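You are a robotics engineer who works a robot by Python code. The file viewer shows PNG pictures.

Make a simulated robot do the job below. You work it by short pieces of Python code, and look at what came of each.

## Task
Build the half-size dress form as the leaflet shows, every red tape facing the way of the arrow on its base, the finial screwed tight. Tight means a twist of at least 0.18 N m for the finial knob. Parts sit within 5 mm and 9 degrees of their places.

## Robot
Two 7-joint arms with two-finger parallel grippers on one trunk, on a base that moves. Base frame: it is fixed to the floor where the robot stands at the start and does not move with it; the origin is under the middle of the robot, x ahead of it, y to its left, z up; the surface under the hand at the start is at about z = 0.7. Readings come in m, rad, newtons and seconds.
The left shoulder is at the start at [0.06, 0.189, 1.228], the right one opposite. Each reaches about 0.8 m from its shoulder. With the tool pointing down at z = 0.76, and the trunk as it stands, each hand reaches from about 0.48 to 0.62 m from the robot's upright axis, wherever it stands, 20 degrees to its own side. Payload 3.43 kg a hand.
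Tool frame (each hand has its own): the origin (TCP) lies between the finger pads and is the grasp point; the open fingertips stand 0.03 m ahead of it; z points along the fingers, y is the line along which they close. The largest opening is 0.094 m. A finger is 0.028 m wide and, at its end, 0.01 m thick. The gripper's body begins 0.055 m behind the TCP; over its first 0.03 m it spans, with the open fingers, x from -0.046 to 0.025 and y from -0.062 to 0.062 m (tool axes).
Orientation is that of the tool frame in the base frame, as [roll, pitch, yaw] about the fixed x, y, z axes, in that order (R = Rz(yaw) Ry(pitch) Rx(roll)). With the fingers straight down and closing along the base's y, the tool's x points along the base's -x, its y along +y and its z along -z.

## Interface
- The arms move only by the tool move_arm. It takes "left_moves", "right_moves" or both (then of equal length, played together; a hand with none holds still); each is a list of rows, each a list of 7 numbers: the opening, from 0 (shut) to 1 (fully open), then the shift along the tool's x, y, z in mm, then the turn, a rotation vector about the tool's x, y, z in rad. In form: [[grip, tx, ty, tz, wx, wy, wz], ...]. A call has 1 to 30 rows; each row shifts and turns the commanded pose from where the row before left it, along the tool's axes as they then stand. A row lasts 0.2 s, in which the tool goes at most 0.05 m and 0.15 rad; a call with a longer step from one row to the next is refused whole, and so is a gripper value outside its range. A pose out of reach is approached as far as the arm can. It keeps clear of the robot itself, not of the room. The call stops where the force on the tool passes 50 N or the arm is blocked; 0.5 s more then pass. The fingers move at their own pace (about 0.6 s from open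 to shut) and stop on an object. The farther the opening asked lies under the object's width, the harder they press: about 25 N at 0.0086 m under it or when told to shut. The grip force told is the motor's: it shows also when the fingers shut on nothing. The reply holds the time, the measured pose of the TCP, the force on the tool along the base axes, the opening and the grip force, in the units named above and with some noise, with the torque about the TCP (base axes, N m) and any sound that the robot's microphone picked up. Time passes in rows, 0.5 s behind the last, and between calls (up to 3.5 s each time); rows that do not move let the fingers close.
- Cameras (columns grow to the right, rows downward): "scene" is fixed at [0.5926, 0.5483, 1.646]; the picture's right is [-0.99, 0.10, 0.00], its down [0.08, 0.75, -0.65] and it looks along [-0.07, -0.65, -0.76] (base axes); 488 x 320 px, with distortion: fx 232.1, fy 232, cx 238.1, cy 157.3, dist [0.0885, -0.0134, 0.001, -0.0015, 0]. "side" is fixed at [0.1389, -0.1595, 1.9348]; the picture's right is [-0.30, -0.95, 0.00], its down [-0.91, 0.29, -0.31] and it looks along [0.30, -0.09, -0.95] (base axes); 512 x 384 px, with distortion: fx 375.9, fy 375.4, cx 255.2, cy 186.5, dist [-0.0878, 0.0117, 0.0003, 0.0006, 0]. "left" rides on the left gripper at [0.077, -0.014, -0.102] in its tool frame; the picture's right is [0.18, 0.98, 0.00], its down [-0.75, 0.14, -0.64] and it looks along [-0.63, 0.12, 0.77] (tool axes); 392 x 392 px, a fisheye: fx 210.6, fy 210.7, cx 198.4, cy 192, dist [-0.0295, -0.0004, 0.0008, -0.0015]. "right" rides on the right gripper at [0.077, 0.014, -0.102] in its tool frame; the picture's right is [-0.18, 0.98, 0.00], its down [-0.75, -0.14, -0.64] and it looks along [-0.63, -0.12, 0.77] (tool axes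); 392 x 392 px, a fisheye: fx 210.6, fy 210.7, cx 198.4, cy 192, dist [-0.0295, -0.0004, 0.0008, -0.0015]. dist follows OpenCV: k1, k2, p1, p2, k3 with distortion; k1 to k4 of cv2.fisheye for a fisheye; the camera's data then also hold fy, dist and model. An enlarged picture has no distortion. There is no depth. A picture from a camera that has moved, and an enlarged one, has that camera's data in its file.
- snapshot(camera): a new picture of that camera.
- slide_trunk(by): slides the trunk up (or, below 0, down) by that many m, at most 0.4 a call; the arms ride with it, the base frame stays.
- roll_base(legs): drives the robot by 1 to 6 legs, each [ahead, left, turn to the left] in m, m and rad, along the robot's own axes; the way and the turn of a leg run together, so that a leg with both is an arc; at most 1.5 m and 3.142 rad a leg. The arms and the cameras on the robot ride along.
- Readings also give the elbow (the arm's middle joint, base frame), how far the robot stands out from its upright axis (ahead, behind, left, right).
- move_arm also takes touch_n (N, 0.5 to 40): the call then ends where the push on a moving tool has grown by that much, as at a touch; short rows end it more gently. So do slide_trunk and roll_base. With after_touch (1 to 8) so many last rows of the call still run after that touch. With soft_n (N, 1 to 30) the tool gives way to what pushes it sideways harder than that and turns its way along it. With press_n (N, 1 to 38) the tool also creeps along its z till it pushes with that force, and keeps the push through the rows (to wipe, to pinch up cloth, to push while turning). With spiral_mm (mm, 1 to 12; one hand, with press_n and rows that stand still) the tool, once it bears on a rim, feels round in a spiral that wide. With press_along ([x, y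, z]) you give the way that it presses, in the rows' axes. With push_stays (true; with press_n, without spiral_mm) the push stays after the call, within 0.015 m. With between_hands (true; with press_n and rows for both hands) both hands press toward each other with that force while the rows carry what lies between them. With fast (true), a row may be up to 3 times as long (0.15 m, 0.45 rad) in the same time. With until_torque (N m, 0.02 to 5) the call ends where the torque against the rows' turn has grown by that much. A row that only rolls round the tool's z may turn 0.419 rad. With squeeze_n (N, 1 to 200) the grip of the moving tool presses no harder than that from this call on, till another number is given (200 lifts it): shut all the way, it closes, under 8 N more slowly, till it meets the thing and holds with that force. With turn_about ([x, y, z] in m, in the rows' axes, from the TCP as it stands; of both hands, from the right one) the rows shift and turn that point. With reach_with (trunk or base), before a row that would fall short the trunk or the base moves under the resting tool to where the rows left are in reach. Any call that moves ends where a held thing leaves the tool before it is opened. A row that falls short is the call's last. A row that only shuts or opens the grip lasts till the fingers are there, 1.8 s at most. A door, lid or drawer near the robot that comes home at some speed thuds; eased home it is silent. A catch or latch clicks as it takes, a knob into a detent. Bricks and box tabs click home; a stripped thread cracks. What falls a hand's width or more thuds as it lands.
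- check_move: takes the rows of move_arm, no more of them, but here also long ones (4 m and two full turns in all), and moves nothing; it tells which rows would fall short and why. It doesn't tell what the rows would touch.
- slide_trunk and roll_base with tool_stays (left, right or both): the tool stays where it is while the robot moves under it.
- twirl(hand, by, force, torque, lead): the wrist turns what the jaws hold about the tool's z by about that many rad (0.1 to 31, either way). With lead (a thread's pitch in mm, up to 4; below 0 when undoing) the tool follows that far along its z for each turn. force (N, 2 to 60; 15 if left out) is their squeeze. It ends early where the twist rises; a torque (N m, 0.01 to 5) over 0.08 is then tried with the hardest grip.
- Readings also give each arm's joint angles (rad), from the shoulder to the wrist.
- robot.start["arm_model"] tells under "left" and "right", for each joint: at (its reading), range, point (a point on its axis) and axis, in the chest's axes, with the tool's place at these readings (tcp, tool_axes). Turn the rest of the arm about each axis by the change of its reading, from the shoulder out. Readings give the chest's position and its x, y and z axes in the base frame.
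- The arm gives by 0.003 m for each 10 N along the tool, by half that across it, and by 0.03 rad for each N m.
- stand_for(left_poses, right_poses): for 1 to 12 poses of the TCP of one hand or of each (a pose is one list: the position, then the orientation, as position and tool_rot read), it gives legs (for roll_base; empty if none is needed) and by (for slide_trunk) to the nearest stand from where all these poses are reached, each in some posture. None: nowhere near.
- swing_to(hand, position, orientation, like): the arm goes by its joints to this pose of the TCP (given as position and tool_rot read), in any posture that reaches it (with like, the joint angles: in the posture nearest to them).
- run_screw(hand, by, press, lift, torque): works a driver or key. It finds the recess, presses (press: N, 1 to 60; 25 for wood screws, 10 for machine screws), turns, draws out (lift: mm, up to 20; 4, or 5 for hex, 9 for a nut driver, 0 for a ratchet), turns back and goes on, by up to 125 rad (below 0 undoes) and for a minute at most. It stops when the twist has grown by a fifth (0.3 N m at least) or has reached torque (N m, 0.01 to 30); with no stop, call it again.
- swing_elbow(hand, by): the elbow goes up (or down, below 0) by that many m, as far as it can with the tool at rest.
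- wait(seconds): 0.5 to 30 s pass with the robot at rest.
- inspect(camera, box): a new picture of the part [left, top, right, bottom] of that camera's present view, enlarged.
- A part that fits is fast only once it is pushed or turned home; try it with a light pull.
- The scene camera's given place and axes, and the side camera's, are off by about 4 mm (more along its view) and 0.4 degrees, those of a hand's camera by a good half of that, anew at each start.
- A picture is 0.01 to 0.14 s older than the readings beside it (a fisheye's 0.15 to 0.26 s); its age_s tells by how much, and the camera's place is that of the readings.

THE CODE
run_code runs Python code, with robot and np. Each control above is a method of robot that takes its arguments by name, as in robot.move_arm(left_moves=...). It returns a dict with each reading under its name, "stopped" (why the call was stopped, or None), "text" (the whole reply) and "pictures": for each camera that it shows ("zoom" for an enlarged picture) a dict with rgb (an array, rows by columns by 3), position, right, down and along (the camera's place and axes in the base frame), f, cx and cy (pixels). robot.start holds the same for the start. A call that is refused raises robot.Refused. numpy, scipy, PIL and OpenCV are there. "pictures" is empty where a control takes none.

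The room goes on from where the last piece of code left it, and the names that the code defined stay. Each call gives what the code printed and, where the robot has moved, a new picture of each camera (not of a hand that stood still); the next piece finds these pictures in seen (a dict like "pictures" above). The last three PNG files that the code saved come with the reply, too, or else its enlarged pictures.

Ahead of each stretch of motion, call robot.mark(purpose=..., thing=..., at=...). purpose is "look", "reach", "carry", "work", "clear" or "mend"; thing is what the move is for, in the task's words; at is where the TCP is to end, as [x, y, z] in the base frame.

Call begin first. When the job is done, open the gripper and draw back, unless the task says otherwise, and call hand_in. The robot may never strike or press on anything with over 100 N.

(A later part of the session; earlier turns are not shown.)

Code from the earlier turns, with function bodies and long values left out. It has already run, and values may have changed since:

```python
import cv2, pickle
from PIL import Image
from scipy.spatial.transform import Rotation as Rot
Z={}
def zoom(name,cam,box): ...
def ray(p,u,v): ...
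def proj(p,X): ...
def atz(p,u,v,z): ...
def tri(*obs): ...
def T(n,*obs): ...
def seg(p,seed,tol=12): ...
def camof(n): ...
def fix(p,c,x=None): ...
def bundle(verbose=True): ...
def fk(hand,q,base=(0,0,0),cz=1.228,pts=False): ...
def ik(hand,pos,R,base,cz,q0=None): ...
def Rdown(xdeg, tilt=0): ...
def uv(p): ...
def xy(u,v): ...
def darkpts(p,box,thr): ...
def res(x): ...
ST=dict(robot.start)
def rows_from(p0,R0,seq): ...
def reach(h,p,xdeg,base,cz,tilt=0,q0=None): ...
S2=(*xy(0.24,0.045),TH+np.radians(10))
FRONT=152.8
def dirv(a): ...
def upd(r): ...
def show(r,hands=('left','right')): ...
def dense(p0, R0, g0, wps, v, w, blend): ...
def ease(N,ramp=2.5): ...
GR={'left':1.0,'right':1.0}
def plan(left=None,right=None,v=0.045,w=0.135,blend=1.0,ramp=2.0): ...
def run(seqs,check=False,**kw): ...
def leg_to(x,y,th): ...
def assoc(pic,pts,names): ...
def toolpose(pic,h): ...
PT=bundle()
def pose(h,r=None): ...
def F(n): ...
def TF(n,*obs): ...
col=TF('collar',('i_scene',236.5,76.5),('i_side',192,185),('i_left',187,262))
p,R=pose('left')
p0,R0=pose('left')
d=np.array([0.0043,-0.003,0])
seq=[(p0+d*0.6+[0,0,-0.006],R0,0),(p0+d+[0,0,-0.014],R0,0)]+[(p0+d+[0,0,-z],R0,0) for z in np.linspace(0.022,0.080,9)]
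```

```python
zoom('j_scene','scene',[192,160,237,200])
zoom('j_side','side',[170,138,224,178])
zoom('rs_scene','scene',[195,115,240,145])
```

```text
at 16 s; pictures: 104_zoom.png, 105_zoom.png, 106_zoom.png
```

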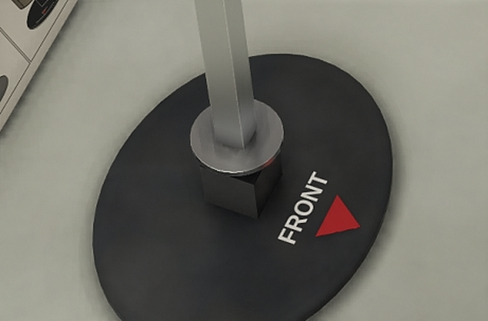

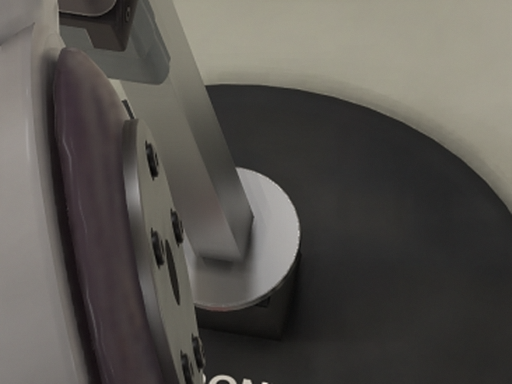

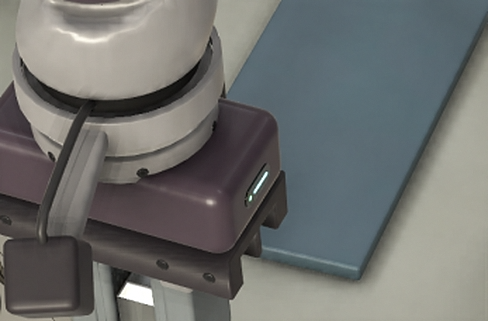

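```python
robot.mark(purpose="work",thing="pole",at=[0.6442,-0.1012,0.972])
r=upd(robot.move_arm(left_moves=[[0,0,0,0,0,0,0]]*4,press_n=15)); show(r,['left']); print(pose('left'))
```

```text
t 17.4 stopped: None
left [ 0.6432 -0.1013  0.9734] xhead 62.9 z [ 0.0036 -0.0052 -1.    ] F [0.0, 1.5, 13.0] T [-0.04, 0.25, -0.05] gap 0.021 24.8 q [ 0.72  0.45  0.55  1.85  0.02  0.29 -1.95]
  > left joints allow a turn about the tool's z of: [1.047, -4.887]
base [0.1341, -0.1417, -0.836] chest [0.1327, -0.1443, 1.2273]
(array([ 0.6443, -0.1017,  0.9741]), array([[ 0.4552,  0.8903,  0.0035],
       [ 0.8903, -0.4552, -0.0067],
       [-0.0044,  0.0062, -1.    ]]))
at 17 s; pictures: scene, side
```

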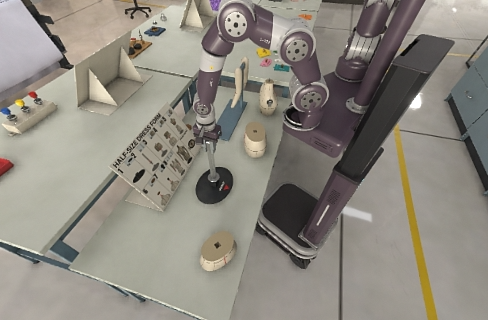

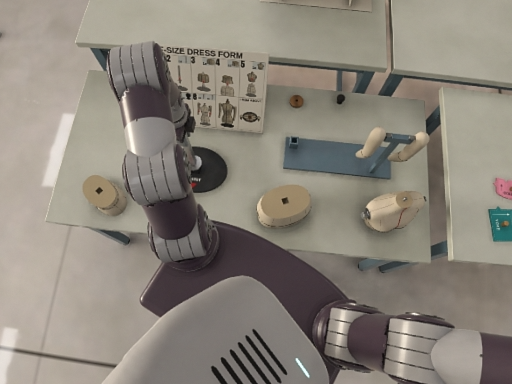

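```python
HIP=np.mean([PT[k] for k in['h1','h2','h3','h4']],0); HF=-1.0; print(HIP)
pl,Rl=pose('left'); pr,Rr=pose('right')
HL=np.r_[HIP[:2]+0.086*dirv(HF),0.769]; HR=np.r_[HIP[:2]-0.086*dirv(HF),0.769]
shR=np.array([0.034,-0.314])
def arc(c,a,r,z): return np.r_[c+r*dirv(a),z]
L=[(pl+[0,0,0.004],Rl,0.6,0.004),(pl+[0,0,0.085],Rl,0.8,0.035),([0.60,-0.20,1.05],Rdown(40),0.8),(HL+[0,0,0.16],Rdown(HF),0.8),(HL,Rdown(HF),0.8,0.035)]
Rw=[(arc(shR,-95,.35,1.07),Rdown(140),0.95),(arc(shR,-70,.34,1.07),Rdown(150),0.9),(arc(shR,-45,.32,1.05),Rdown(161),0.85),(arc(shR,-22,.30,1.0),Rdown(172),0.8),(HR+[0,0,0.15],Rdown(HF+180),0.8),(HR,Rdown(HF+180),0.8,0.035)]
s_hip=plan(left=L,right=Rw)
for a,b in zip(s_hip['left'],s_hip['right']): print(a[0],round(a[2],2),b[0],round(np.linalg.norm(a[0]-b[0]),3))
r=run(s_hip,check=True)
```

```text
[ 0.4137 -0.3439  0.8126]
[ 0.6443 -0.1017  0.9749] 0.12 [-0.1334 -0.6276  1.0713] 0.944
[ 0.6443 -0.1017  0.9817] 0.48 [-0.101  -0.6359  1.071 ] 0.921
[ 0.6443 -0.1017  1.0014] 0.65 [-0.0577 -0.647   1.0706] 0.892
[ 0.6441 -0.1021  1.0275] 0.72 [-0.0144 -0.6558  1.0702] 0.861
[ 0.6407 -0.1097  1.047 ] 0.79 [ 0.0291 -0.6563  1.07  ] 0.821
[ 0.633  -0.1268  1.0556] 0.8 [ 0.0729 -0.6489  1.07  ] 0.766
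[ 0.6214 -0.1525  1.0544] 0.8 [ 0.1164 -0.6396  1.0698] 0.702
[ 0.6091 -0.1789  1.0508] 0.8 [ 0.1564 -0.6233  1.0675] 0.635
[ 0.5958 -0.2039  1.042 ] 0.8 [ 0.1919 -0.5982  1.0624] 0.565
[ 0.5813 -0.2271  1.0274] 0.8 [ 0.2256 -0.5696  1.0563] 0.495
[ 0.566  -0.2493  1.009 ] 0.8 [ 0.2549 -0.5386  1.0474] 0.427
[ 0.5507 -0.2715  0.9905] 0.8 [ 0.2769 -0.5035  1.0338] 0.361
[ 0.5354 -0.2936  0.9721] 0.8 [ 0.2942 -0.4658  1.0173] 0.3
[ 0.5201 -0.3158  0.9537] 0.8 [ 0.3084 -0.4296  0.9971] 0.244
[ 0.5079 -0.3335  0.9333] 0.8 [ 0.3177 -0.396   0.9706] 0.204
[ 0.5011 -0.3433  0.9094] 0.8 [ 0.3234 -0.3655  0.9397] 0.182
[ 0.4997 -0.3454  0.882 ] 0.8 [ 0.3268 -0.347   0.9073] 0.175
[ 0.4997 -0.3454  0.8538] 0.8 [ 0.3277 -0.3424  0.8732] 0.173
[ 0.4997 -0.3454  0.8255] 0.8 [ 0.3277 -0.3424  0.8385] 0.172
[ 0.4997 -0.3454  0.7973] 0.8 [ 0.3277 -0.3424  0.8037] 0.172
[ 0.4997 -0.3454  0.7761] 0.8 [ 0.3277 -0.3424  0.7777] 0.172
[ 0.4997 -0.3454  0.769 ] 0.8 [ 0.3277 -0.3424  0.769 ] 0.172
22 rows: every row is in reach
at 17 s; pictures: scene, side
```

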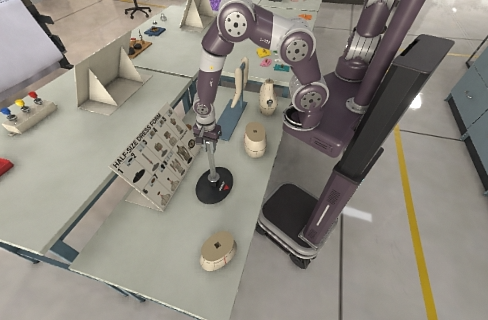

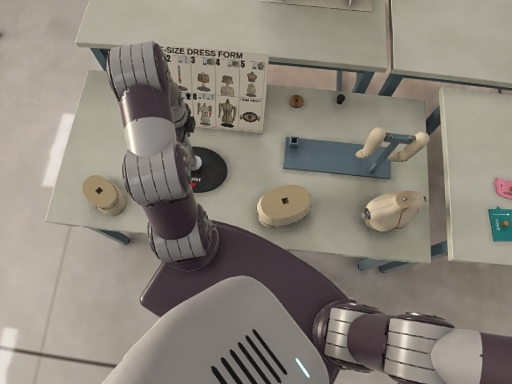

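```python
FORM=np.array([0.6437,-0.1015])
def to_frame(p,a,frm,to):
    # pose fixed to the robot: world pose when robot at frm -> world pose when robot at to
    d=to[2]-frm[2]; q=Rot.from_euler('z',d).as_matrix()[:2,:2]@(np.array(p[:2])-frm[:2])+to[:2]
    return q,a+np.degrees(d)
B1=np.array(ST['robot x, y, heading']); S2=np.array(S2)
c2,a2=to_frame(FORM,FRONT,S2,B1); print(c2,a2)
def pair(c,a,z,rad=0.0737,g=0.8): return (np.r_[c+rad*dirv(a),z],Rdown(a),g),(np.r_[c-rad*dirv(a),z],Rdown(a+180),g)
prs=[(s_hip['left'][i],s_hip['right'][i]) for i in (3,7,11,15,21)]
for t in np.linspace(0,1,9): prs.append(pair(HIP[:2]+(c2-HIP[:2])*t,HF+(a2-HF)*t,0.769+t*0.217))
for z in (0.9,0.82,0.73): prs.append(pair(c2,a2,z))
r=run({'left':[a for a,b in prs],'right':[b for a,b in prs]},check=True)
```

```text
[ 0.4438 -0.4081] 118.6007283270632
17 rows: every row is in reach
at 17 s; pictures: scene, side
```

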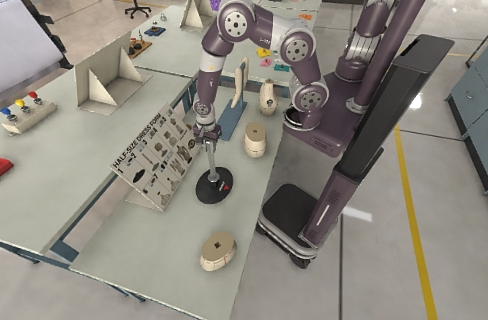

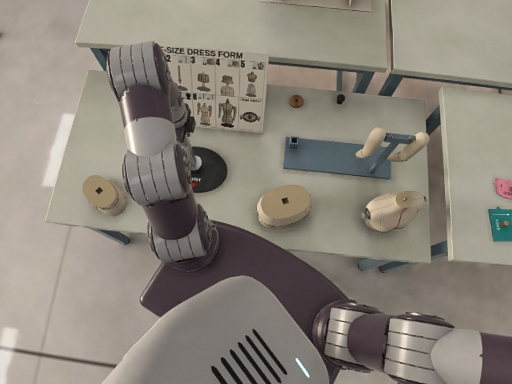

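```python
robot.mark(purpose="clear",thing="pole",at=[0.6443,-0.1017,1.05])
r=upd(robot.move_arm(left_moves=[[0.45,0,0,0,0,0,0]])); GR['left']=0.45
pl,Rl=pose('left')
L=[(pl+[0,0,0.085],Rl,0.7,0.035),([0.60,-0.20,1.05],Rdown(40),0.8),(HL+[0,0,0.16],Rdown(HF),0.8),(HL+[0,0,0.004],Rdown(HF),0.8,0.035)]
Rw[-1]=(HR+[0,0,0.004],Rdown(HF+180),0.8,0.035)
s=plan(left=L,right=Rw)
robot.mark(purpose="reach",thing="hip block",at=[float(x) for x in HL])
r=run(s)
```

```text
t 24.7 stopped: None
left [ 0.4977 -0.3448  0.7643] xhead -0.6 z [ 0.      0.0016 -1.    ] F [0.2, 0.5, -0.6] T [-0.05, -0.02, -0.01] gap 0.0753 0.1 q [-0.16  1.11  0.64  1.36 -0.03  0.04 -2.13]
right [ 0.3294 -0.3426  0.773 ] xhead 178.8 z [-0.001   0.0016 -1.    ] F [-0.1, -0.2, -0.1] T [0.01, 0.0, 0.0] gap 0.0755 0.1 q [-0.74  1.06  0.63  1.56 -0.   -0.12 -0.07]
  > left joints allow a turn about the tool's z of: [3.665, -5.061]
  > right joints allow a turn about the tool's z of: [5.934, -5.76]
base [0.1341, -0.1417, -0.836] chest [0.1367, -0.1464, 1.2292]
at 25 s; pictures: scene, right, left, side
```

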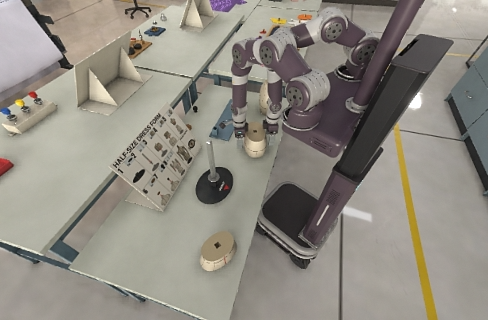

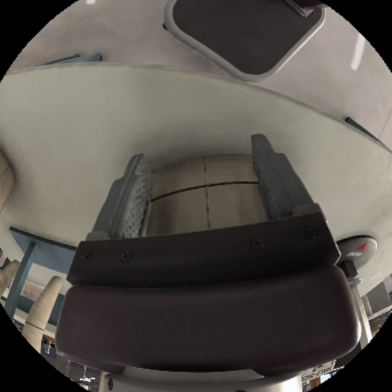

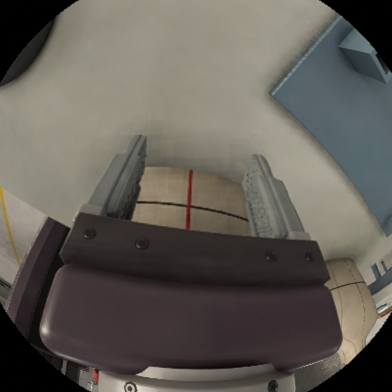

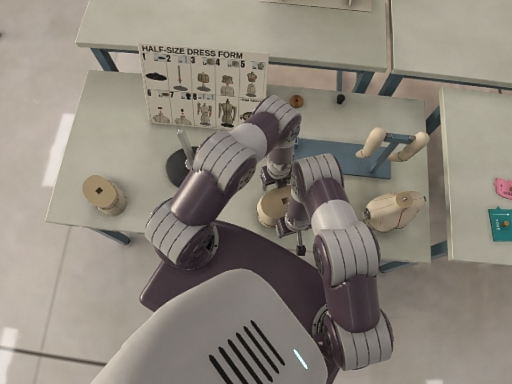

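```python
pl,Rl=pose('left'); pr,Rr=pose('right'); print(pl,Rl[:,2],pr,Rr[:,2])
zoom('k_left','left',[125,125,275,275]); zoom('k_right','right',[125,120,275,270]); zoom('k_scene','scene',[175,100,285,200])
for n,P in [('k_left',np.r_[HIP[:2]+.0653*dirv(HF),.7575]),('k_right',np.r_[HIP[:2]-.0653*dirv(HF),.7575])]:
    print(n,proj(F(n),P))
print(proj(F('k_scene'),[[*FORM,1.002],[*FORM,.766]]))
```

```text
[ 0.4991 -0.3444  0.7644] [-0.003   0.0019 -1.    ] [ 0.3293 -0.3427  0.773 ] [ 0.0001  0.0003 -1.    ]
k_left [[181.4477 196.6501]]
k_right [[203.8327 184.5125]]
[[174.8794 133.1261]
 [190.6829 247.8689]]
at 25 s; pictures: 132_zoom.png, 133_zoom.png, 134_zoom.png
```

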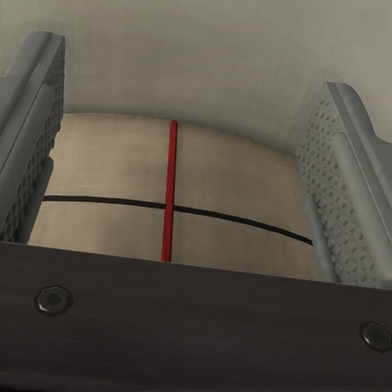

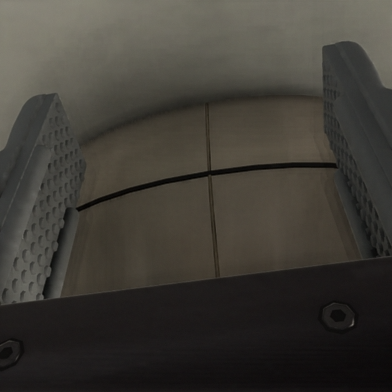

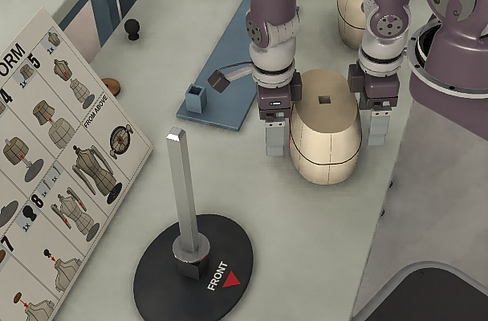

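```python
print('hole from scene',atz(F('k_scene'),324.5,99.5,HIP[2]),HIP)
gl=ST['left_finger_gap']/2+.0012; gr=ST['right_finger_gap']/2+.0012
print('L fingers pred',proj(F('k_left'),[pl+Rl@[.0135,-gl,.03],pl+Rl@[.0135,gl,.03],pl+Rl@[-.0135,gl,.03]]))
print('R fingers pred',proj(F('k_right'),[pr+Rr@[.0135,-gr,.03],pr+Rr@[.0135,gr,.03],pr+Rr@[-.0135,-gr,.03]]))
for z in [.752,.7555,.759]:
    a=atz(F('k_left'),170,207.5,z); b=atz(F('k_right'),210,173,z); print(z,a,b,Rl.T@(a-pl),Rr.T@(b-pr),np.linalg.norm(a-b))
zoom('f1_right','right',[115,140,175,200]); zoom('f2_right','right',[230,120,290,180]); zoom('k2_scene','scene',[232,115,277,160])
```

```text
hole from scene [ 0.4136 -0.3441  0.8126] [ 0.4137 -0.3439  0.8126]
L fingers pred [[ 65.5825  36.5648]
 [325.6024  82.0431]
 [296.9264 151.783 ]]
R fingers pred [[ 54.0933  89.2021]
 [319.8734  42.9597]
 [ 83.3298 160.8128]]
0.752 [ 0.4686 -0.3429  0.752 ] [ 0.3487 -0.3407  0.752 ] [-0.0305 -0.0011  0.0125] [-0.0193  0.0024  0.021 ] 0.11994428183565141
0.7555 [ 0.472  -0.3425  0.7555] [ 0.3459 -0.3403  0.7555] [-0.0272 -0.0015  0.009 ] [-0.0166  0.0027  0.0175] 0.12604515182997633
0.759 [ 0.4753 -0.3422  0.759 ] [ 0.3432 -0.3399  0.759 ] [-0.0238 -0.0019  0.0055] [-0.0138  0.003   0.014 ] 0.13214606579559193
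at 25 s; pictures: 135_zoom.png, 136_zoom.png, 137_zoom.png
```

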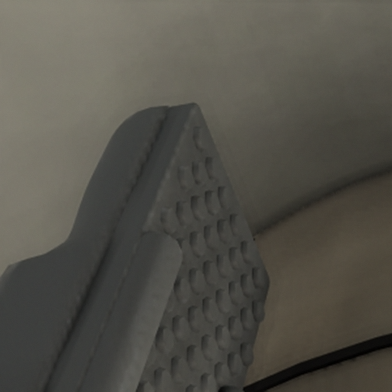

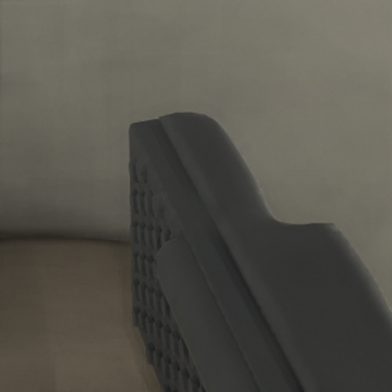

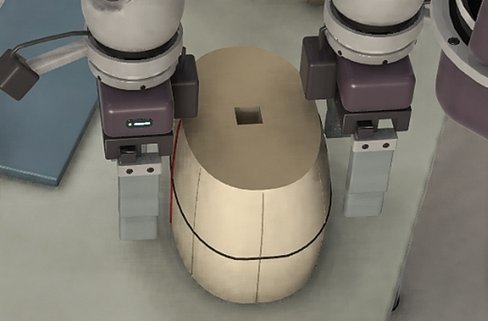

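```python
s=plan(left=[([0.4860,-0.3426,0.769],Rdown(HF),0.8)],right=[([0.3325,-0.3398,0.769],Rdown(HF+180),0.8)],v=0.008)
r=run(s)
pl,Rl=pose('left'); pr,Rr=pose('right'); print(pl,pr)
mid=Rr.T@((pl+pr)/2-pr)
r=upd(robot.move_arm(left_moves=[[0.8,0,0,0,0,0,0]]*5,right_moves=[[0.8,0,0,0,0,0,0]]*5,between_hands=True,press_n=18,turn_about=[float(x) for x in mid])); show(r)
print(pose('left')[0],pose('right')[0])
```

```text
t 25.9 stopped: None
left [ 0.4859 -0.3453  0.768 ] xhead -1.0 z [ 0.006   0.0015 -1.    ] F [0.0, -0.9, 0.3] T [0.03, 0.0, -0.04] gap 0.0753 0.1 q [-0.2   1.02  0.77  1.3  -0.17  0.04 -1.96]
right [ 0.3314 -0.34    0.7699] xhead 178.8 z [-0.001   0.0016 -1.    ] F [0.7, 0.1, -1.2] T [-0.01, -0.01, -0.02] gap 0.0755 0.0 q [-0.75  1.08  0.63  1.55 -0.   -0.11 -0.06]
  > left joints allow a turn about the tool's z of: [3.665, -5.061]
  > right joints allow a turn about the tool's z of: [5.934, -5.76]
base [0.1342, -0.1417, -0.836] chest [0.1368, -0.1465, 1.2292]
[ 0.4856 -0.3456  0.7696] [ 0.3308 -0.3401  0.7694]
t 27.1 stopped: None
left [ 0.4761 -0.3466  0.7696] xhead -1.4 z [ 0.015   0.0002 -0.9999] F [20.0, 4.7, 1.0] T [0.09, -0.22, -0.21] gap 0.0754 0.4 q [-0.23  0.96  0.9   1.22 -0.23  0.06 -1.86]
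right [ 0.339  -0.3413  0.7689] xhead 177.9 z [-0.023   0.0012 -0.9997] F [-19.2, -2.9, 4.1] T [-0.12, 0.24, -0.46] gap 0.0765 2.2 q [-0.75  1.1   0.61  1.52  0.02 -0.05 -0.07]
  > left joints allow a turn about the tool's z of: [3.665, -5.061]
  > right joints allow a turn about the tool's z of: [5.934, -5.76]
base [0.1342, -0.1417, -0.836] chest [0.1366, -0.146, 1.2292]
[ 0.4752 -0.3464  0.7694] [ 0.3387 -0.34    0.7695]
at 27 s; pictures: scene, right, left, side
```

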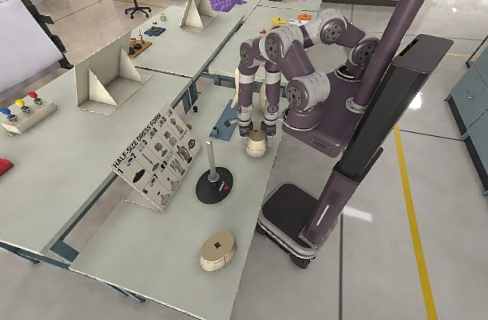

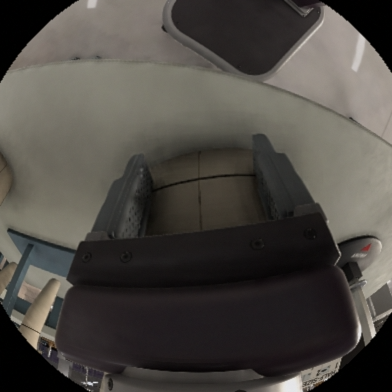

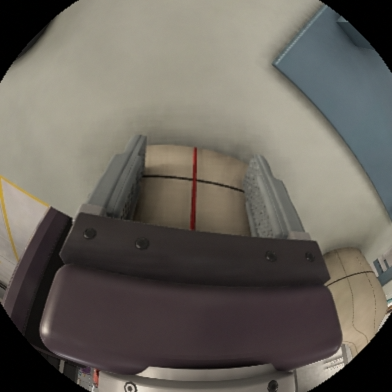

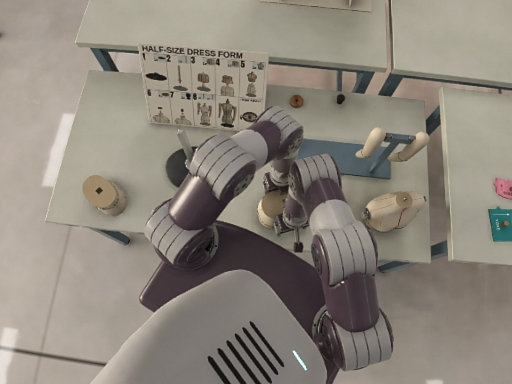

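```python
zoom('m0_left','left',[125,125,275,275]); zoom('m0_right','right',[125,120,275,270]); zoom('m0_scene','scene',[232,115,277,160])
PL0,PR0=pose('left'),pose('right')
robot.mark(purpose="carry",thing="hip block",at=[*(FORM+0.068*dirv(FRONT)),0.832])
r=upd(robot.slide_trunk(by=0.10)); show(r)
zoom('m1_left','left',[125,125,275,275]); zoom('m1_right','right',[125,120,275,270]); zoom('m1_scene','scene',[232,100,282,150])
Image.fromarray(np.hstack([Z['m0_left']['rgb'],Z['m1_left']['rgb']])).save('a.png')
Image.fromarray(np.hstack([Z['m0_right']['rgb'],Z['m1_right']['rgb']])).save('b.png')
Image.fromarray(np.hstack([Z['m0_scene']['rgb'],Z['m1_scene']['rgb']])).save('c.png')
```

```text
t 28.8 stopped: None
left [ 0.476  -0.3476  0.8685] xhead -1.4 z [ 0.015   0.0002 -0.9999] F [16.8, 3.7, -1.6] T [0.09, -0.37, -0.15] gap 0.0753 0.2 q [-0.23  0.94  0.89  1.25 -0.26  0.06 -1.83]
right [ 0.3398 -0.3414  0.8656] xhead 177.9 z [-0.0239  0.0025 -0.9997] F [-18.1, -3.7, -0.6] T [-0.12, 0.22, -0.47] gap 0.0765 2.2 q [-0.75  1.09  0.58  1.54  0.02 -0.06 -0.07]
base [0.1341, -0.1417, -0.836] chest [0.137, -0.145, 1.3221]
at 29 s; pictures: scene, right, left, side, a.png, b.png, c.png
```

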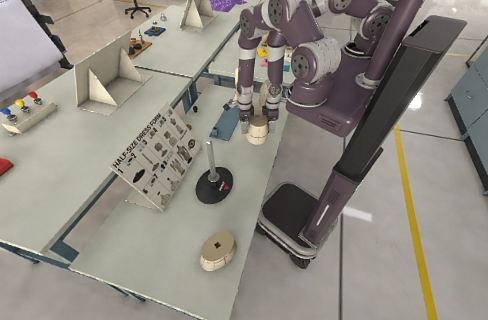

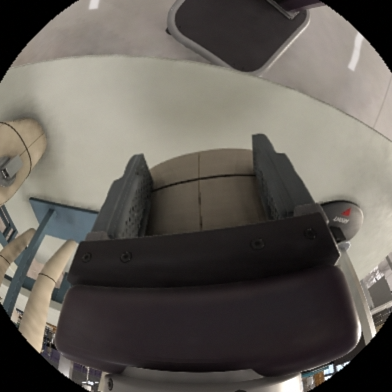

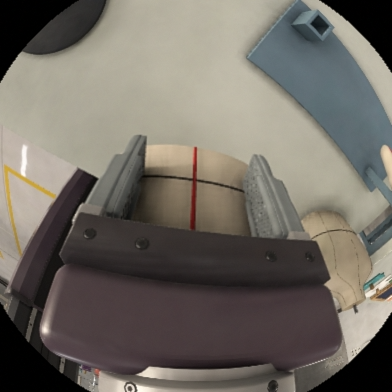

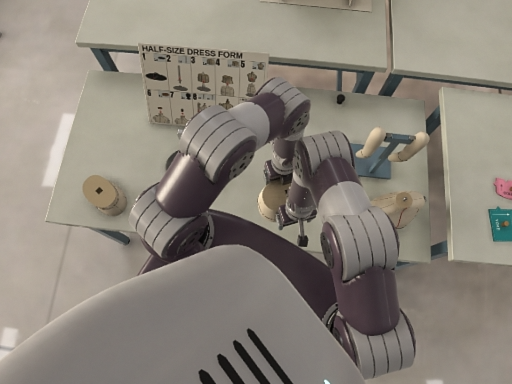

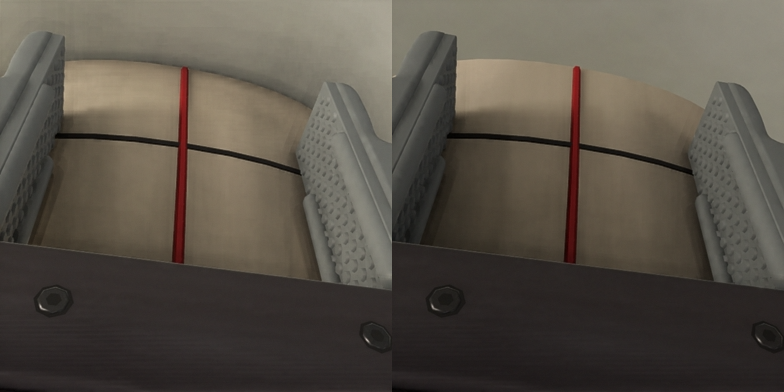

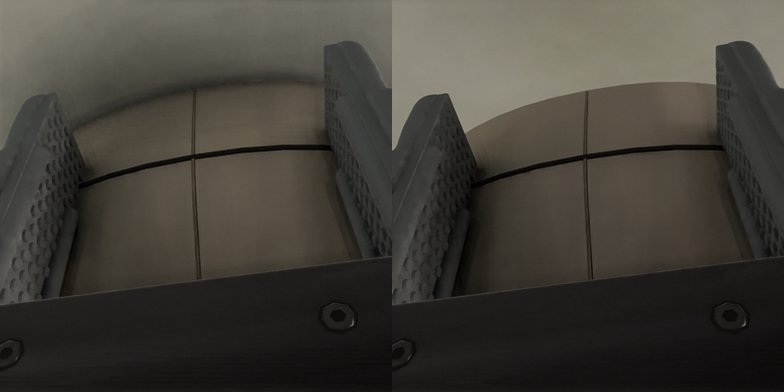

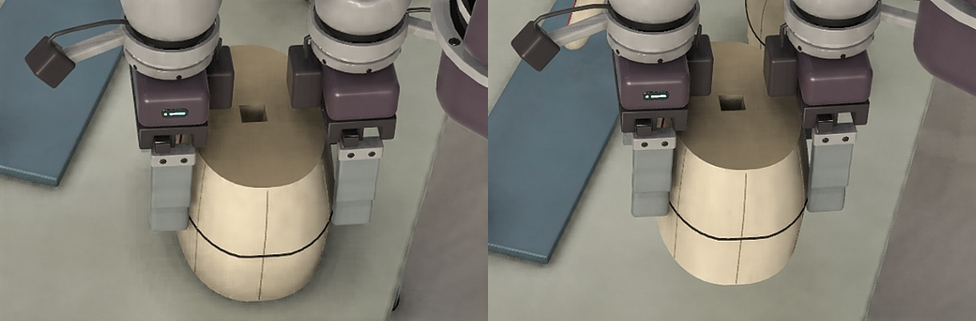

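```python
hole0=atz(F('m0_scene'),253,114,HIP[2]); print('hole0',hole0)
a=atz(F('m0_left'),183,146,.7575); b=atz(F('m0_right'),193.5,157,.7575); print(a,b,np.degrees(np.arctan2(*(a-b)[1::-1])),(a+b)/2)
print(PL0[0],PR0[0],(PL0[0]+PR0[0])/2)
pl,Rl=pose('left'); pr,Rr=pose('right'); print(pl,pr)
a1=atz(F('m1_left'),183,146,.7575+pl[2]-PL0[0][2]); b1=atz(F('m1_right'),194,157,.7575+pr[2]-PR0[0][2]); print(a1,b1,np.degrees(np.arctan2(*(a1-b1)[1::-1])))
dz=(pl[2]+pr[2]-PL0[0][2]-PR0[0][2])/2
print('hole1',atz(F('m1_scene'),244.5,103,HIP[2]+dz))
for n,z in [('m0_scene',HIP[2]),('m1_scene',HIP[2]+dz)]:
    im=Z[n]['rgb']; 
Image.fromarray(np.hstack([cv2.resize(Z['m0_scene']['rgb'][84:144,223:283],(480,480),interpolation=cv2.INTER_CUBIC),cv2.resize(Z['m1_scene']['rgb'][73:133,214:274],(480,480),interpolation=cv2.INTER_CUBIC)])).save('a.png')
```

```text
hole0 [ 0.4101 -0.3447  0.8126]
[ 0.4705 -0.3449  0.7575] [ 0.344  -0.3407  0.7575] -1.9189038621554573 [ 0.4072 -0.3428  0.7575]
[ 0.4752 -0.3464  0.7694] [ 0.3387 -0.34    0.7695] [ 0.407  -0.3432  0.7694]
[ 0.4763 -0.347   0.8701] [ 0.3393 -0.3408  0.8674]
[ 0.4716 -0.3455  0.8582] [ 0.3447 -0.3413  0.8554] -1.8858603754713676
hole1 [ 0.4094 -0.3444  0.9119]
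at 29 s; pictures: a.png
```

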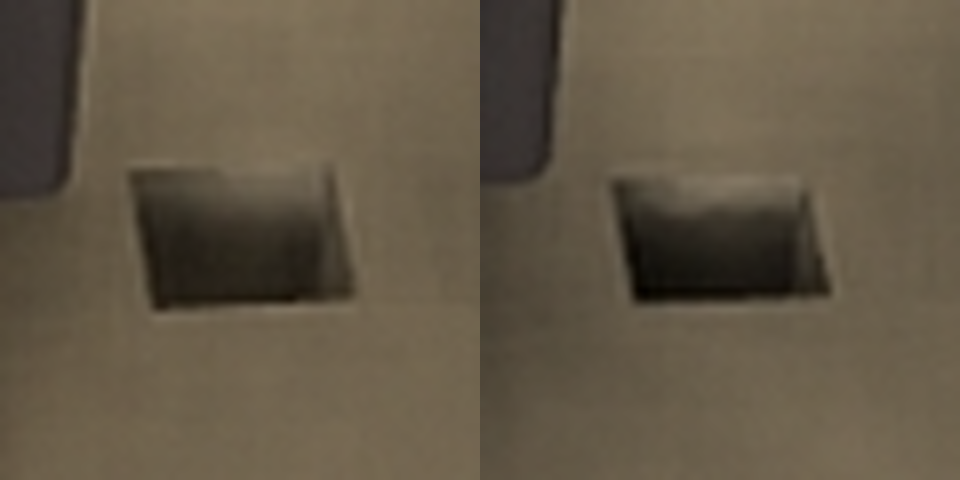

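```python
def both_rows(aL,steps,g=0.8):
    # steps: (world shift, yaw change deg) of the common point; hands' commanded frames are upright
    Lr=[];Rr_=[]
    for d,dy in steps:
        for rows,a in ((Lr,aL),(Rr_,aL+180)):
            R=Rdown(a); rows.append([g]+[float(x) for x in R.T@np.array(d)*1000]+[0.,0.,float(-np.radians(dy))])
        aL+=dy
    return Lr,Rr_,aL
pl,Rl=pose('left'); pr,Rr=pose('right')
hole=(pl+pr)/2+np.r_[0.0035*dirv(-1.9),0]
N=22; sfr=np.r_[0,ease(N,3)[0]]
tot=np.r_[c2-hole[:2],1.089-hole[2]]; rot=a2+1.9
sz=np.r_[0,ease(N-3,2)[0],1,1,1]; sr=np.r_[0,0,0,ease(N-2,3)[0]]
steps=[(np.r_[tot[:2]*(sfr[i+1]-sfr[i]),tot[2]*(sz[i+1]-sz[i])],rot*(sr[i+1]-sr[i])) for i in range(N)]
Lr,Rr_,AL=both_rows(-1.0,steps); print(np.array(Lr)[[0,5,10,21]],AL)
TA=[float(x) for x in Rdown(179).T@(hole-pr)]; print(TA)
r=upd(robot.move_arm(left_moves=Lr,right_moves=Rr_,between_hands=True,press_n=18,turn_about=TA)); show(r)
print(pose('left')[0],pose('right')[0])
```

```text
[[  0.8      0.2945   0.5566  -3.2393   0.       0.      -0.    ]
 [  0.8      1.1205   3.6085 -12.9571   0.       0.      -0.1237]
 [  0.8     -1.1796   3.5896 -12.9571   0.       0.      -0.1237]
 [  0.8     -0.6295  -0.0158   0.       0.       0.      -0.0206]] 119.50072832706321
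[-0.07202900139970808, -0.0019562676212866556, -0.001375714273911588]
t 33.7 stopped: None
left [ 0.4224 -0.3585  1.0865] xhead 119.6 z [-0.0008  0.0249 -0.9997] F [-10.8, 15.9, -1.4] T [0.34, -0.05, 0.1] gap 0.0756 1.6 q [-0.39  0.27  0.7   1.82 -0.02  0.36  0.2 ]
right [ 0.4875 -0.478   1.0917] xhead -61.2 z [ 0.0105 -0.0136 -0.9999] F [11.2, -15.8, -1.3] T [-0.43, 0.03, -0.4] gap 0.0766 2.4 q [-0.5   0.87  0.13  1.44 -0.02  0.69 -2.4 ]
  > left joints allow a turn about the tool's z of: [3.142, -2.793]
  > right joints allow a turn about the tool's z of: [5.411, -0.524]
base [0.1341, -0.1417, -0.836] chest [0.1366, -0.1452, 1.3222]
[ 0.4218 -0.3573  1.0875] [ 0.4876 -0.477   1.0916]
at 34 s; pictures: scene, right, left, side
```

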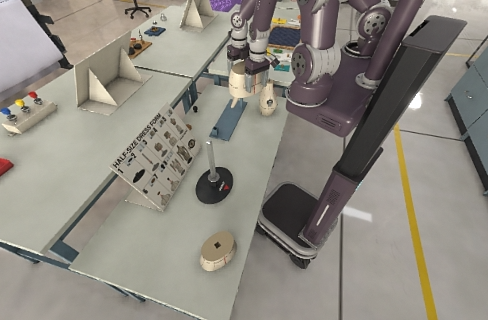

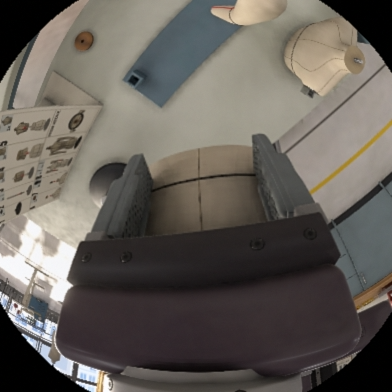

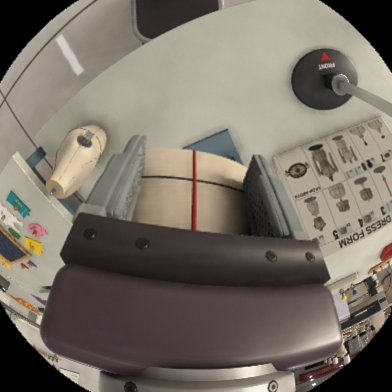

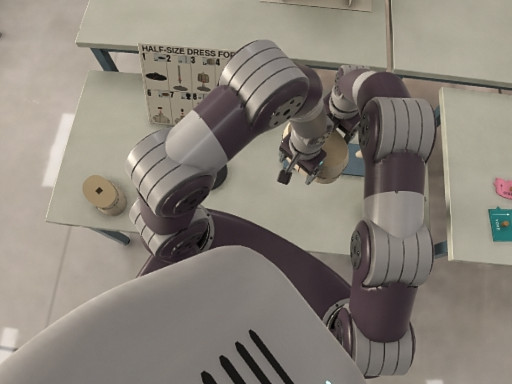

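```python
pl,Rl=pose('left'); pr,Rr=pose('right')
fr=np.degrees(np.arctan2(*(pl-pr)[1::-1]))+0.8; hole=(pl+pr)/2+np.r_[0.0035*dirv(fr),0]; print(fr,hole)
B=np.array(ST['robot x, y, heading']); dth=np.radians(FRONT-fr)
tgt=FORM-Rot.from_euler('z',dth).as_matrix()[:2,:2]@(hole[:2]-B[:2]); print(tgt,uv(tgt),np.degrees(B[2]+dth))
r=upd(robot.roll_base(legs=[leg_to(*tgt,B[2]+dth)])); show(r)
print(pose('left')[0],pose('right')[0])
```

```text
119.60314514505328 [ 0.453  -0.4141  1.0895]
[ 0.2277 -0.0481] [0.2278 0.0475] -14.702416817990084
t 41.5 stopped: None
left [ 0.5841 -0.0709  1.0848] xhead 152.9 z [-0.0165  0.0204 -0.9997] F [-16.6, 6.5, -1.0] T [0.4, 0.08, 0.12] gap 0.0756 1.3 q [-0.39  0.27  0.7   1.82 -0.02  0.36  0.2 ]
right [ 0.7051 -0.1356  1.09  ] xhead -28.0 z [ 0.0189 -0.0071 -0.9998] F [18.4, -8.2, -1.3] T [-0.42, -0.23, -0.42] gap 0.0766 2.1 q [-0.5   0.87  0.13  1.44 -0.02  0.69 -2.4 ]
base [0.2269, -0.0483, -0.259] chest [0.2291, -0.0513, 1.3223]
[ 0.5849 -0.0711  1.0885] [ 0.7056 -0.1353  1.091 ]
at 42 s; pictures: scene, right, left, side
```

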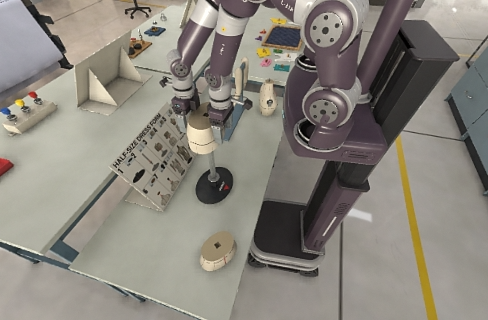

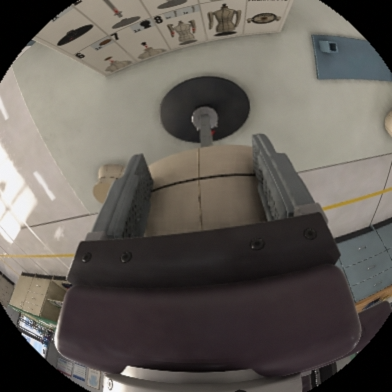

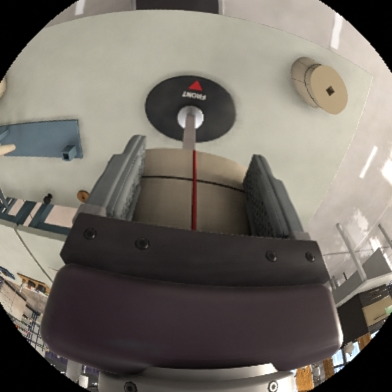

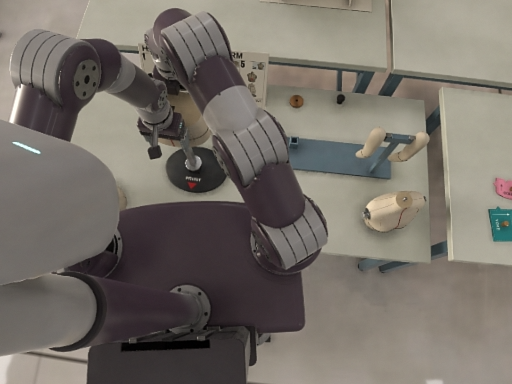

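```python
zoom('n_left','left',[130,70,260,235]); zoom('n_right','right',[140,70,270,235]); zoom('n_scene','scene',[170,100,240,205])
pl,Rl=pose('left'); pr,Rr=pose('right')
for n in ['n_left','n_right','n_scene']:
    print(n,proj(F(n),[[*FORM,z] for z in (.766,.9,.95,1.0)]).round(1).tolist())
Image.fromarray(cv2.resize(np.hstack([Z['n_left']['rgb'],Z['n_right']['rgb']]),None,fx=2,fy=2,interpolation=cv2.INTER_CUBIC)).save('a.png')
Image.fromarray(cv2.resize(Z['n_scene']['rgb'],None,fx=2,fy=2,interpolation=cv2.INTER_CUBIC)).save('b.png')
```

```text
n_left [[188.6, 140.9], [185.1, 202.6], [183.2, 237.6], [180.6, 283.8]]
n_right [[192.9, 142.5], [196.4, 204.1], [198.3, 238.8], [200.9, 284.6]]
n_scene [[269.4, 236.0], [261.6, 178.8], [258.2, 154.4], [254.5, 127.8]]
at 42 s; pictures: a.png, b.png
```

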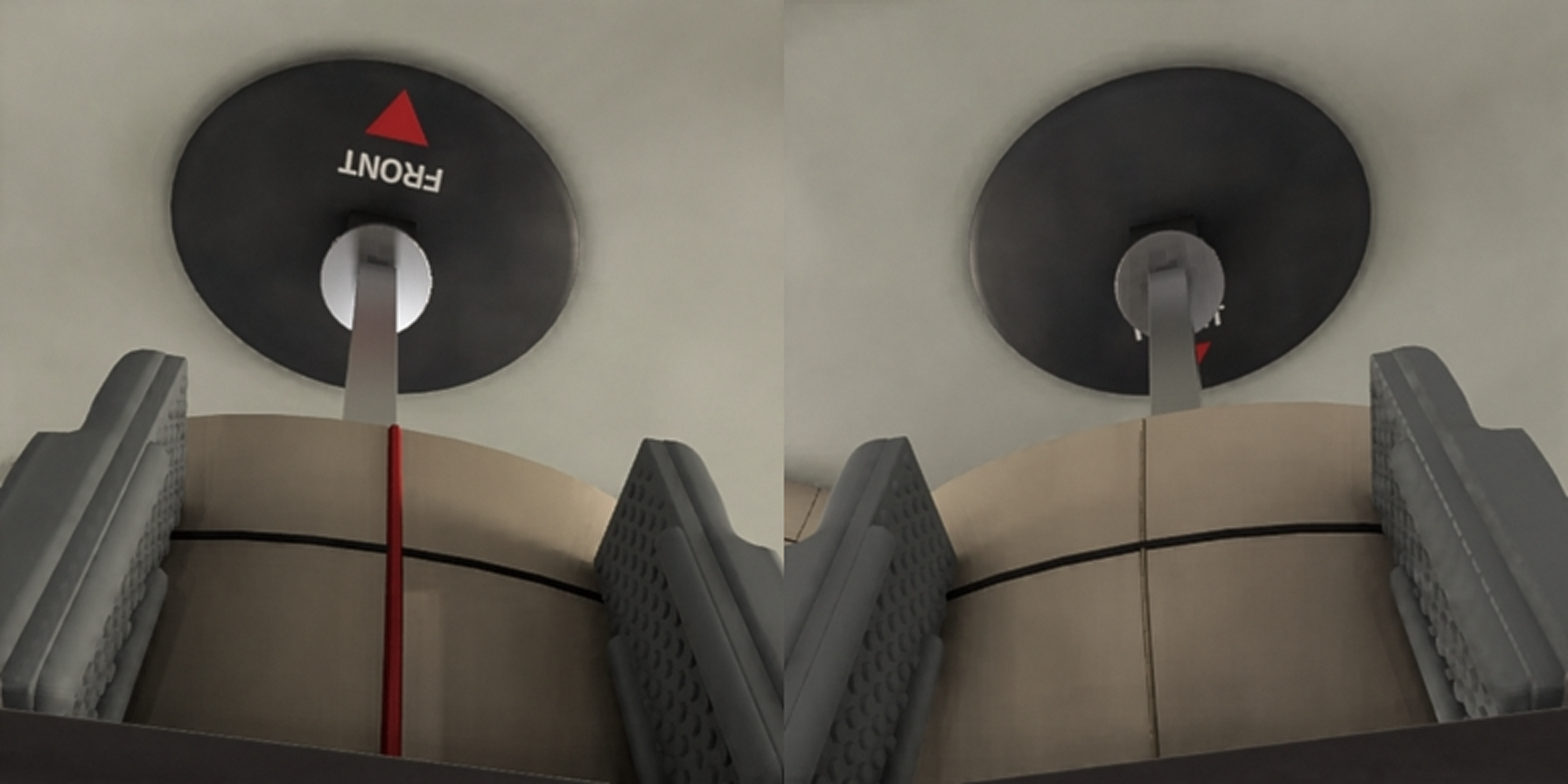

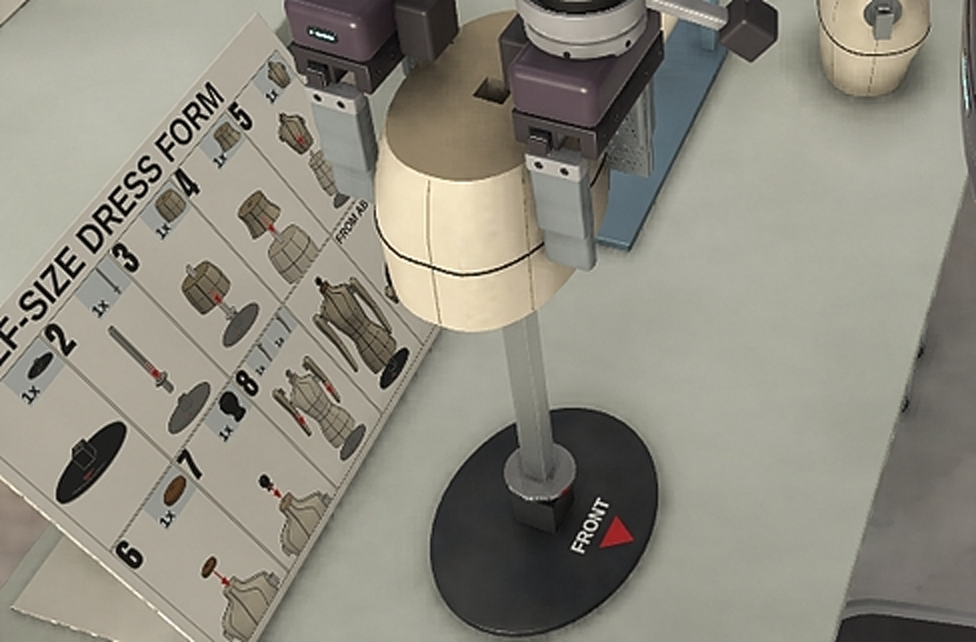

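```python
f3=np.r_[dirv(FRONT),0]; l3=np.r_[dirv(FRONT+90),0]
def fl(p): d=np.r_[p[:2]-FORM,0]; return np.round([d@f3*1000,d@l3*1000],1)
print('axes now',[(np.round(R[:,2]@f3,4),np.round(R[:,2]@l3,4)) for R in (Rl,Rr)])
f0=np.r_[dirv(-1.9),0]; l0=np.r_[dirv(88.1),0]
print('axes m0',[(np.round(R[:,2]@f0,4),np.round(R[:,2]@l0,4)) for R in (PL0[1],PR0[1])])
dl=pl[2]-PL0[0][2]; dr=pr[2]-PR0[0][2]
for nm,pic,u,v,z in [('front x','n_left',197,274.5,.7575+dl),('front b','n_left',197.5,213,.712+dl),('back x','n_right',180,273.5,.7575+dr),('back b','n_right',180,210,.725+dr),('top hole','n_scene',246,45,HIP[2]+(dl+dr)/2)]:
    print(nm,fl(atz(F(pic),u,v,z)))
print('TCPs',fl(pl),fl(pr))
for nm,pic,u,v,z in [('pole L','n_left',185.5,207,.9),('pole R','n_right',196,204,.9),('pole S','n_scene',261,175,.91)]: print(nm,fl(atz(F(pic),u,v,z)))
```

```text
axes now [(np.float64(0.0205), np.float64(-0.0097)), (np.float64(-0.0171), np.float64(-0.0037))]
axes m0 [(np.float64(0.0132), np.float64(0.002)), (np.float64(-0.0227), np.float64(-0.0013))]
front x [61.8  1.4]
front b [60.6  1.2]
back x [-65.    1.1]
back b [-71.3   2.2]
top hole [2.9 1.5]
TCPs [66.2 -0.1] [-70.5   1.8]
pole L [-3.5 -0.9]
pole R [-0.2 -0.2]
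pole S [ 1.  -1.5]
at 42 s; pictures: none, as the robot has not moved
```

```python
AL=FRONT+0.1
def two(dL,dR,w,aL):
    out=[]
    for d,a in ((dL,aL),(dR,aL+180)):
        R=Rdown(a); out.append([0.8]+[float(x) for x in R.T@np.array(d)*1000]+[float(x) for x in R.T@np.array(w)])
    return out
cor=-0.0015*f3-0.0015*l3
rows=[two(cor/2+[0,0,-0.004+.0006],cor/2+[0,0,-0.004-.0006],0.0035*f3,AL)]*2+[two([0,0,-.005],[0,0,-.005],[0,0,0],AL)]*8
r=upd(robot.move_arm(left_moves=[a for a,b in rows],right_moves=[b for a,b in rows],between_hands=True,press_n=18,turn_about=TA,touch_n=5)); show(r)
pl,Rl=pose('left'); pr,Rr=pose('right'); print(fl(pl),pl[2],fl(pr),pr[2])
```

```text
t 44.0 stopped: None
left [ 0.586  -0.0711  1.0397] xhead 153.1 z [-0.0171  0.0149 -0.9997] F [-16.5, 7.9, -1.6] T [0.22, 0.18, 0.17] gap 0.076 1.0 q [-0.39  0.4   0.76  1.75 -0.01  0.26  0.18]
right [ 0.7081 -0.1367  1.0414] xhead -27.9 z [ 0.0139 -0.008  -0.9999] F [15.8, -8.2, -1.0] T [-0.19, -0.19, -0.21] gap 0.0766 2.7 q [-0.5   0.98  0.16  1.37 -0.02  0.62 -2.4 ]
  > left joints allow a turn about the tool's z of: [3.142, -2.793]
  > right joints allow a turn about the tool's z of: [5.411, -0.524]
base [0.2268, -0.0483, -0.259] chest [0.2319, -0.0504, 1.3218]
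[64.5 -0.1] 1.039774936065819 [-71.8   1.3] 1.0408204422181289
at 44 s; pictures: scene, right, left, side
```

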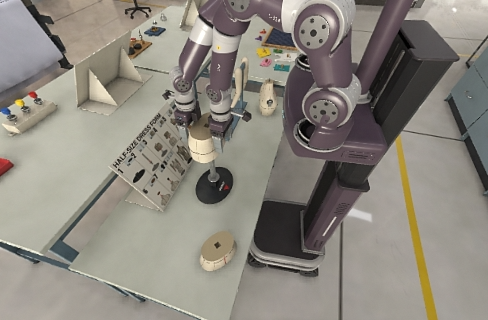

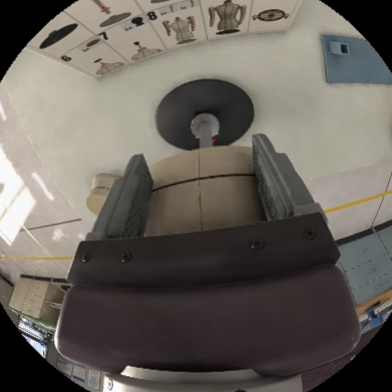

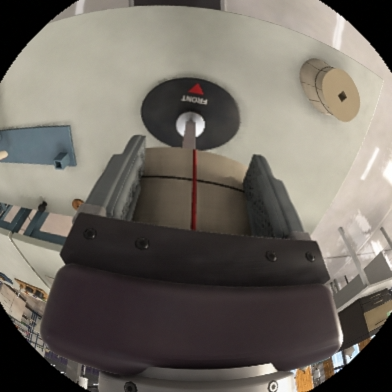

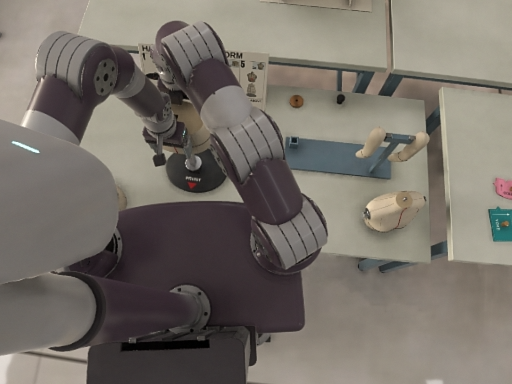

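```python
zoom('waist2_left','left',[295,52,365,122])
r=upd(robot.slide_trunk(by=-0.218,touch_n=6)); show(r)
pl,Rl=pose('left'); pr,Rr=pose('right'); print(fl(pl),pl[2],fl(pr),pr[2])
zoom('o_scene','scene',[170,125,260,215])
```

```text
t 47.1 stopped: the force on the tool changed by as much as was asked; the commanded pose is now the measured one
left [ 0.5854 -0.0705  1.0254] xhead 153.0 z [-0.018   0.0132 -0.9998] F [-0.6, 0.1, 0.4] T [-0.01, 0.01, 0.03] gap 0.0751 0.0 q [-0.39  0.4   0.76  1.74  0.    0.26  0.18]
right [ 0.7073 -0.1341  1.0271] xhead -27.7 z [ 0.0117 -0.0079 -0.9999] F [0.0, -0.4, -0.7] T [0.0, -0.01, -0.01] gap 0.0756 0.0 q [-0.5   0.98  0.16  1.36 -0.02  0.62 -2.4 ]
  > stopped: the force on the tool changed by as much as was asked; the commanded pose is now the measured one
base [0.2268, -0.0483, -0.259] chest [0.2298, -0.0501, 1.3079]
[65.5 -1.4] 1.0256808847854237 [-72.1   0. ] 1.027656754985109
at 47 s; pictures: scene, right, left, side, 182_zoom.png, 186_zoom.png
```

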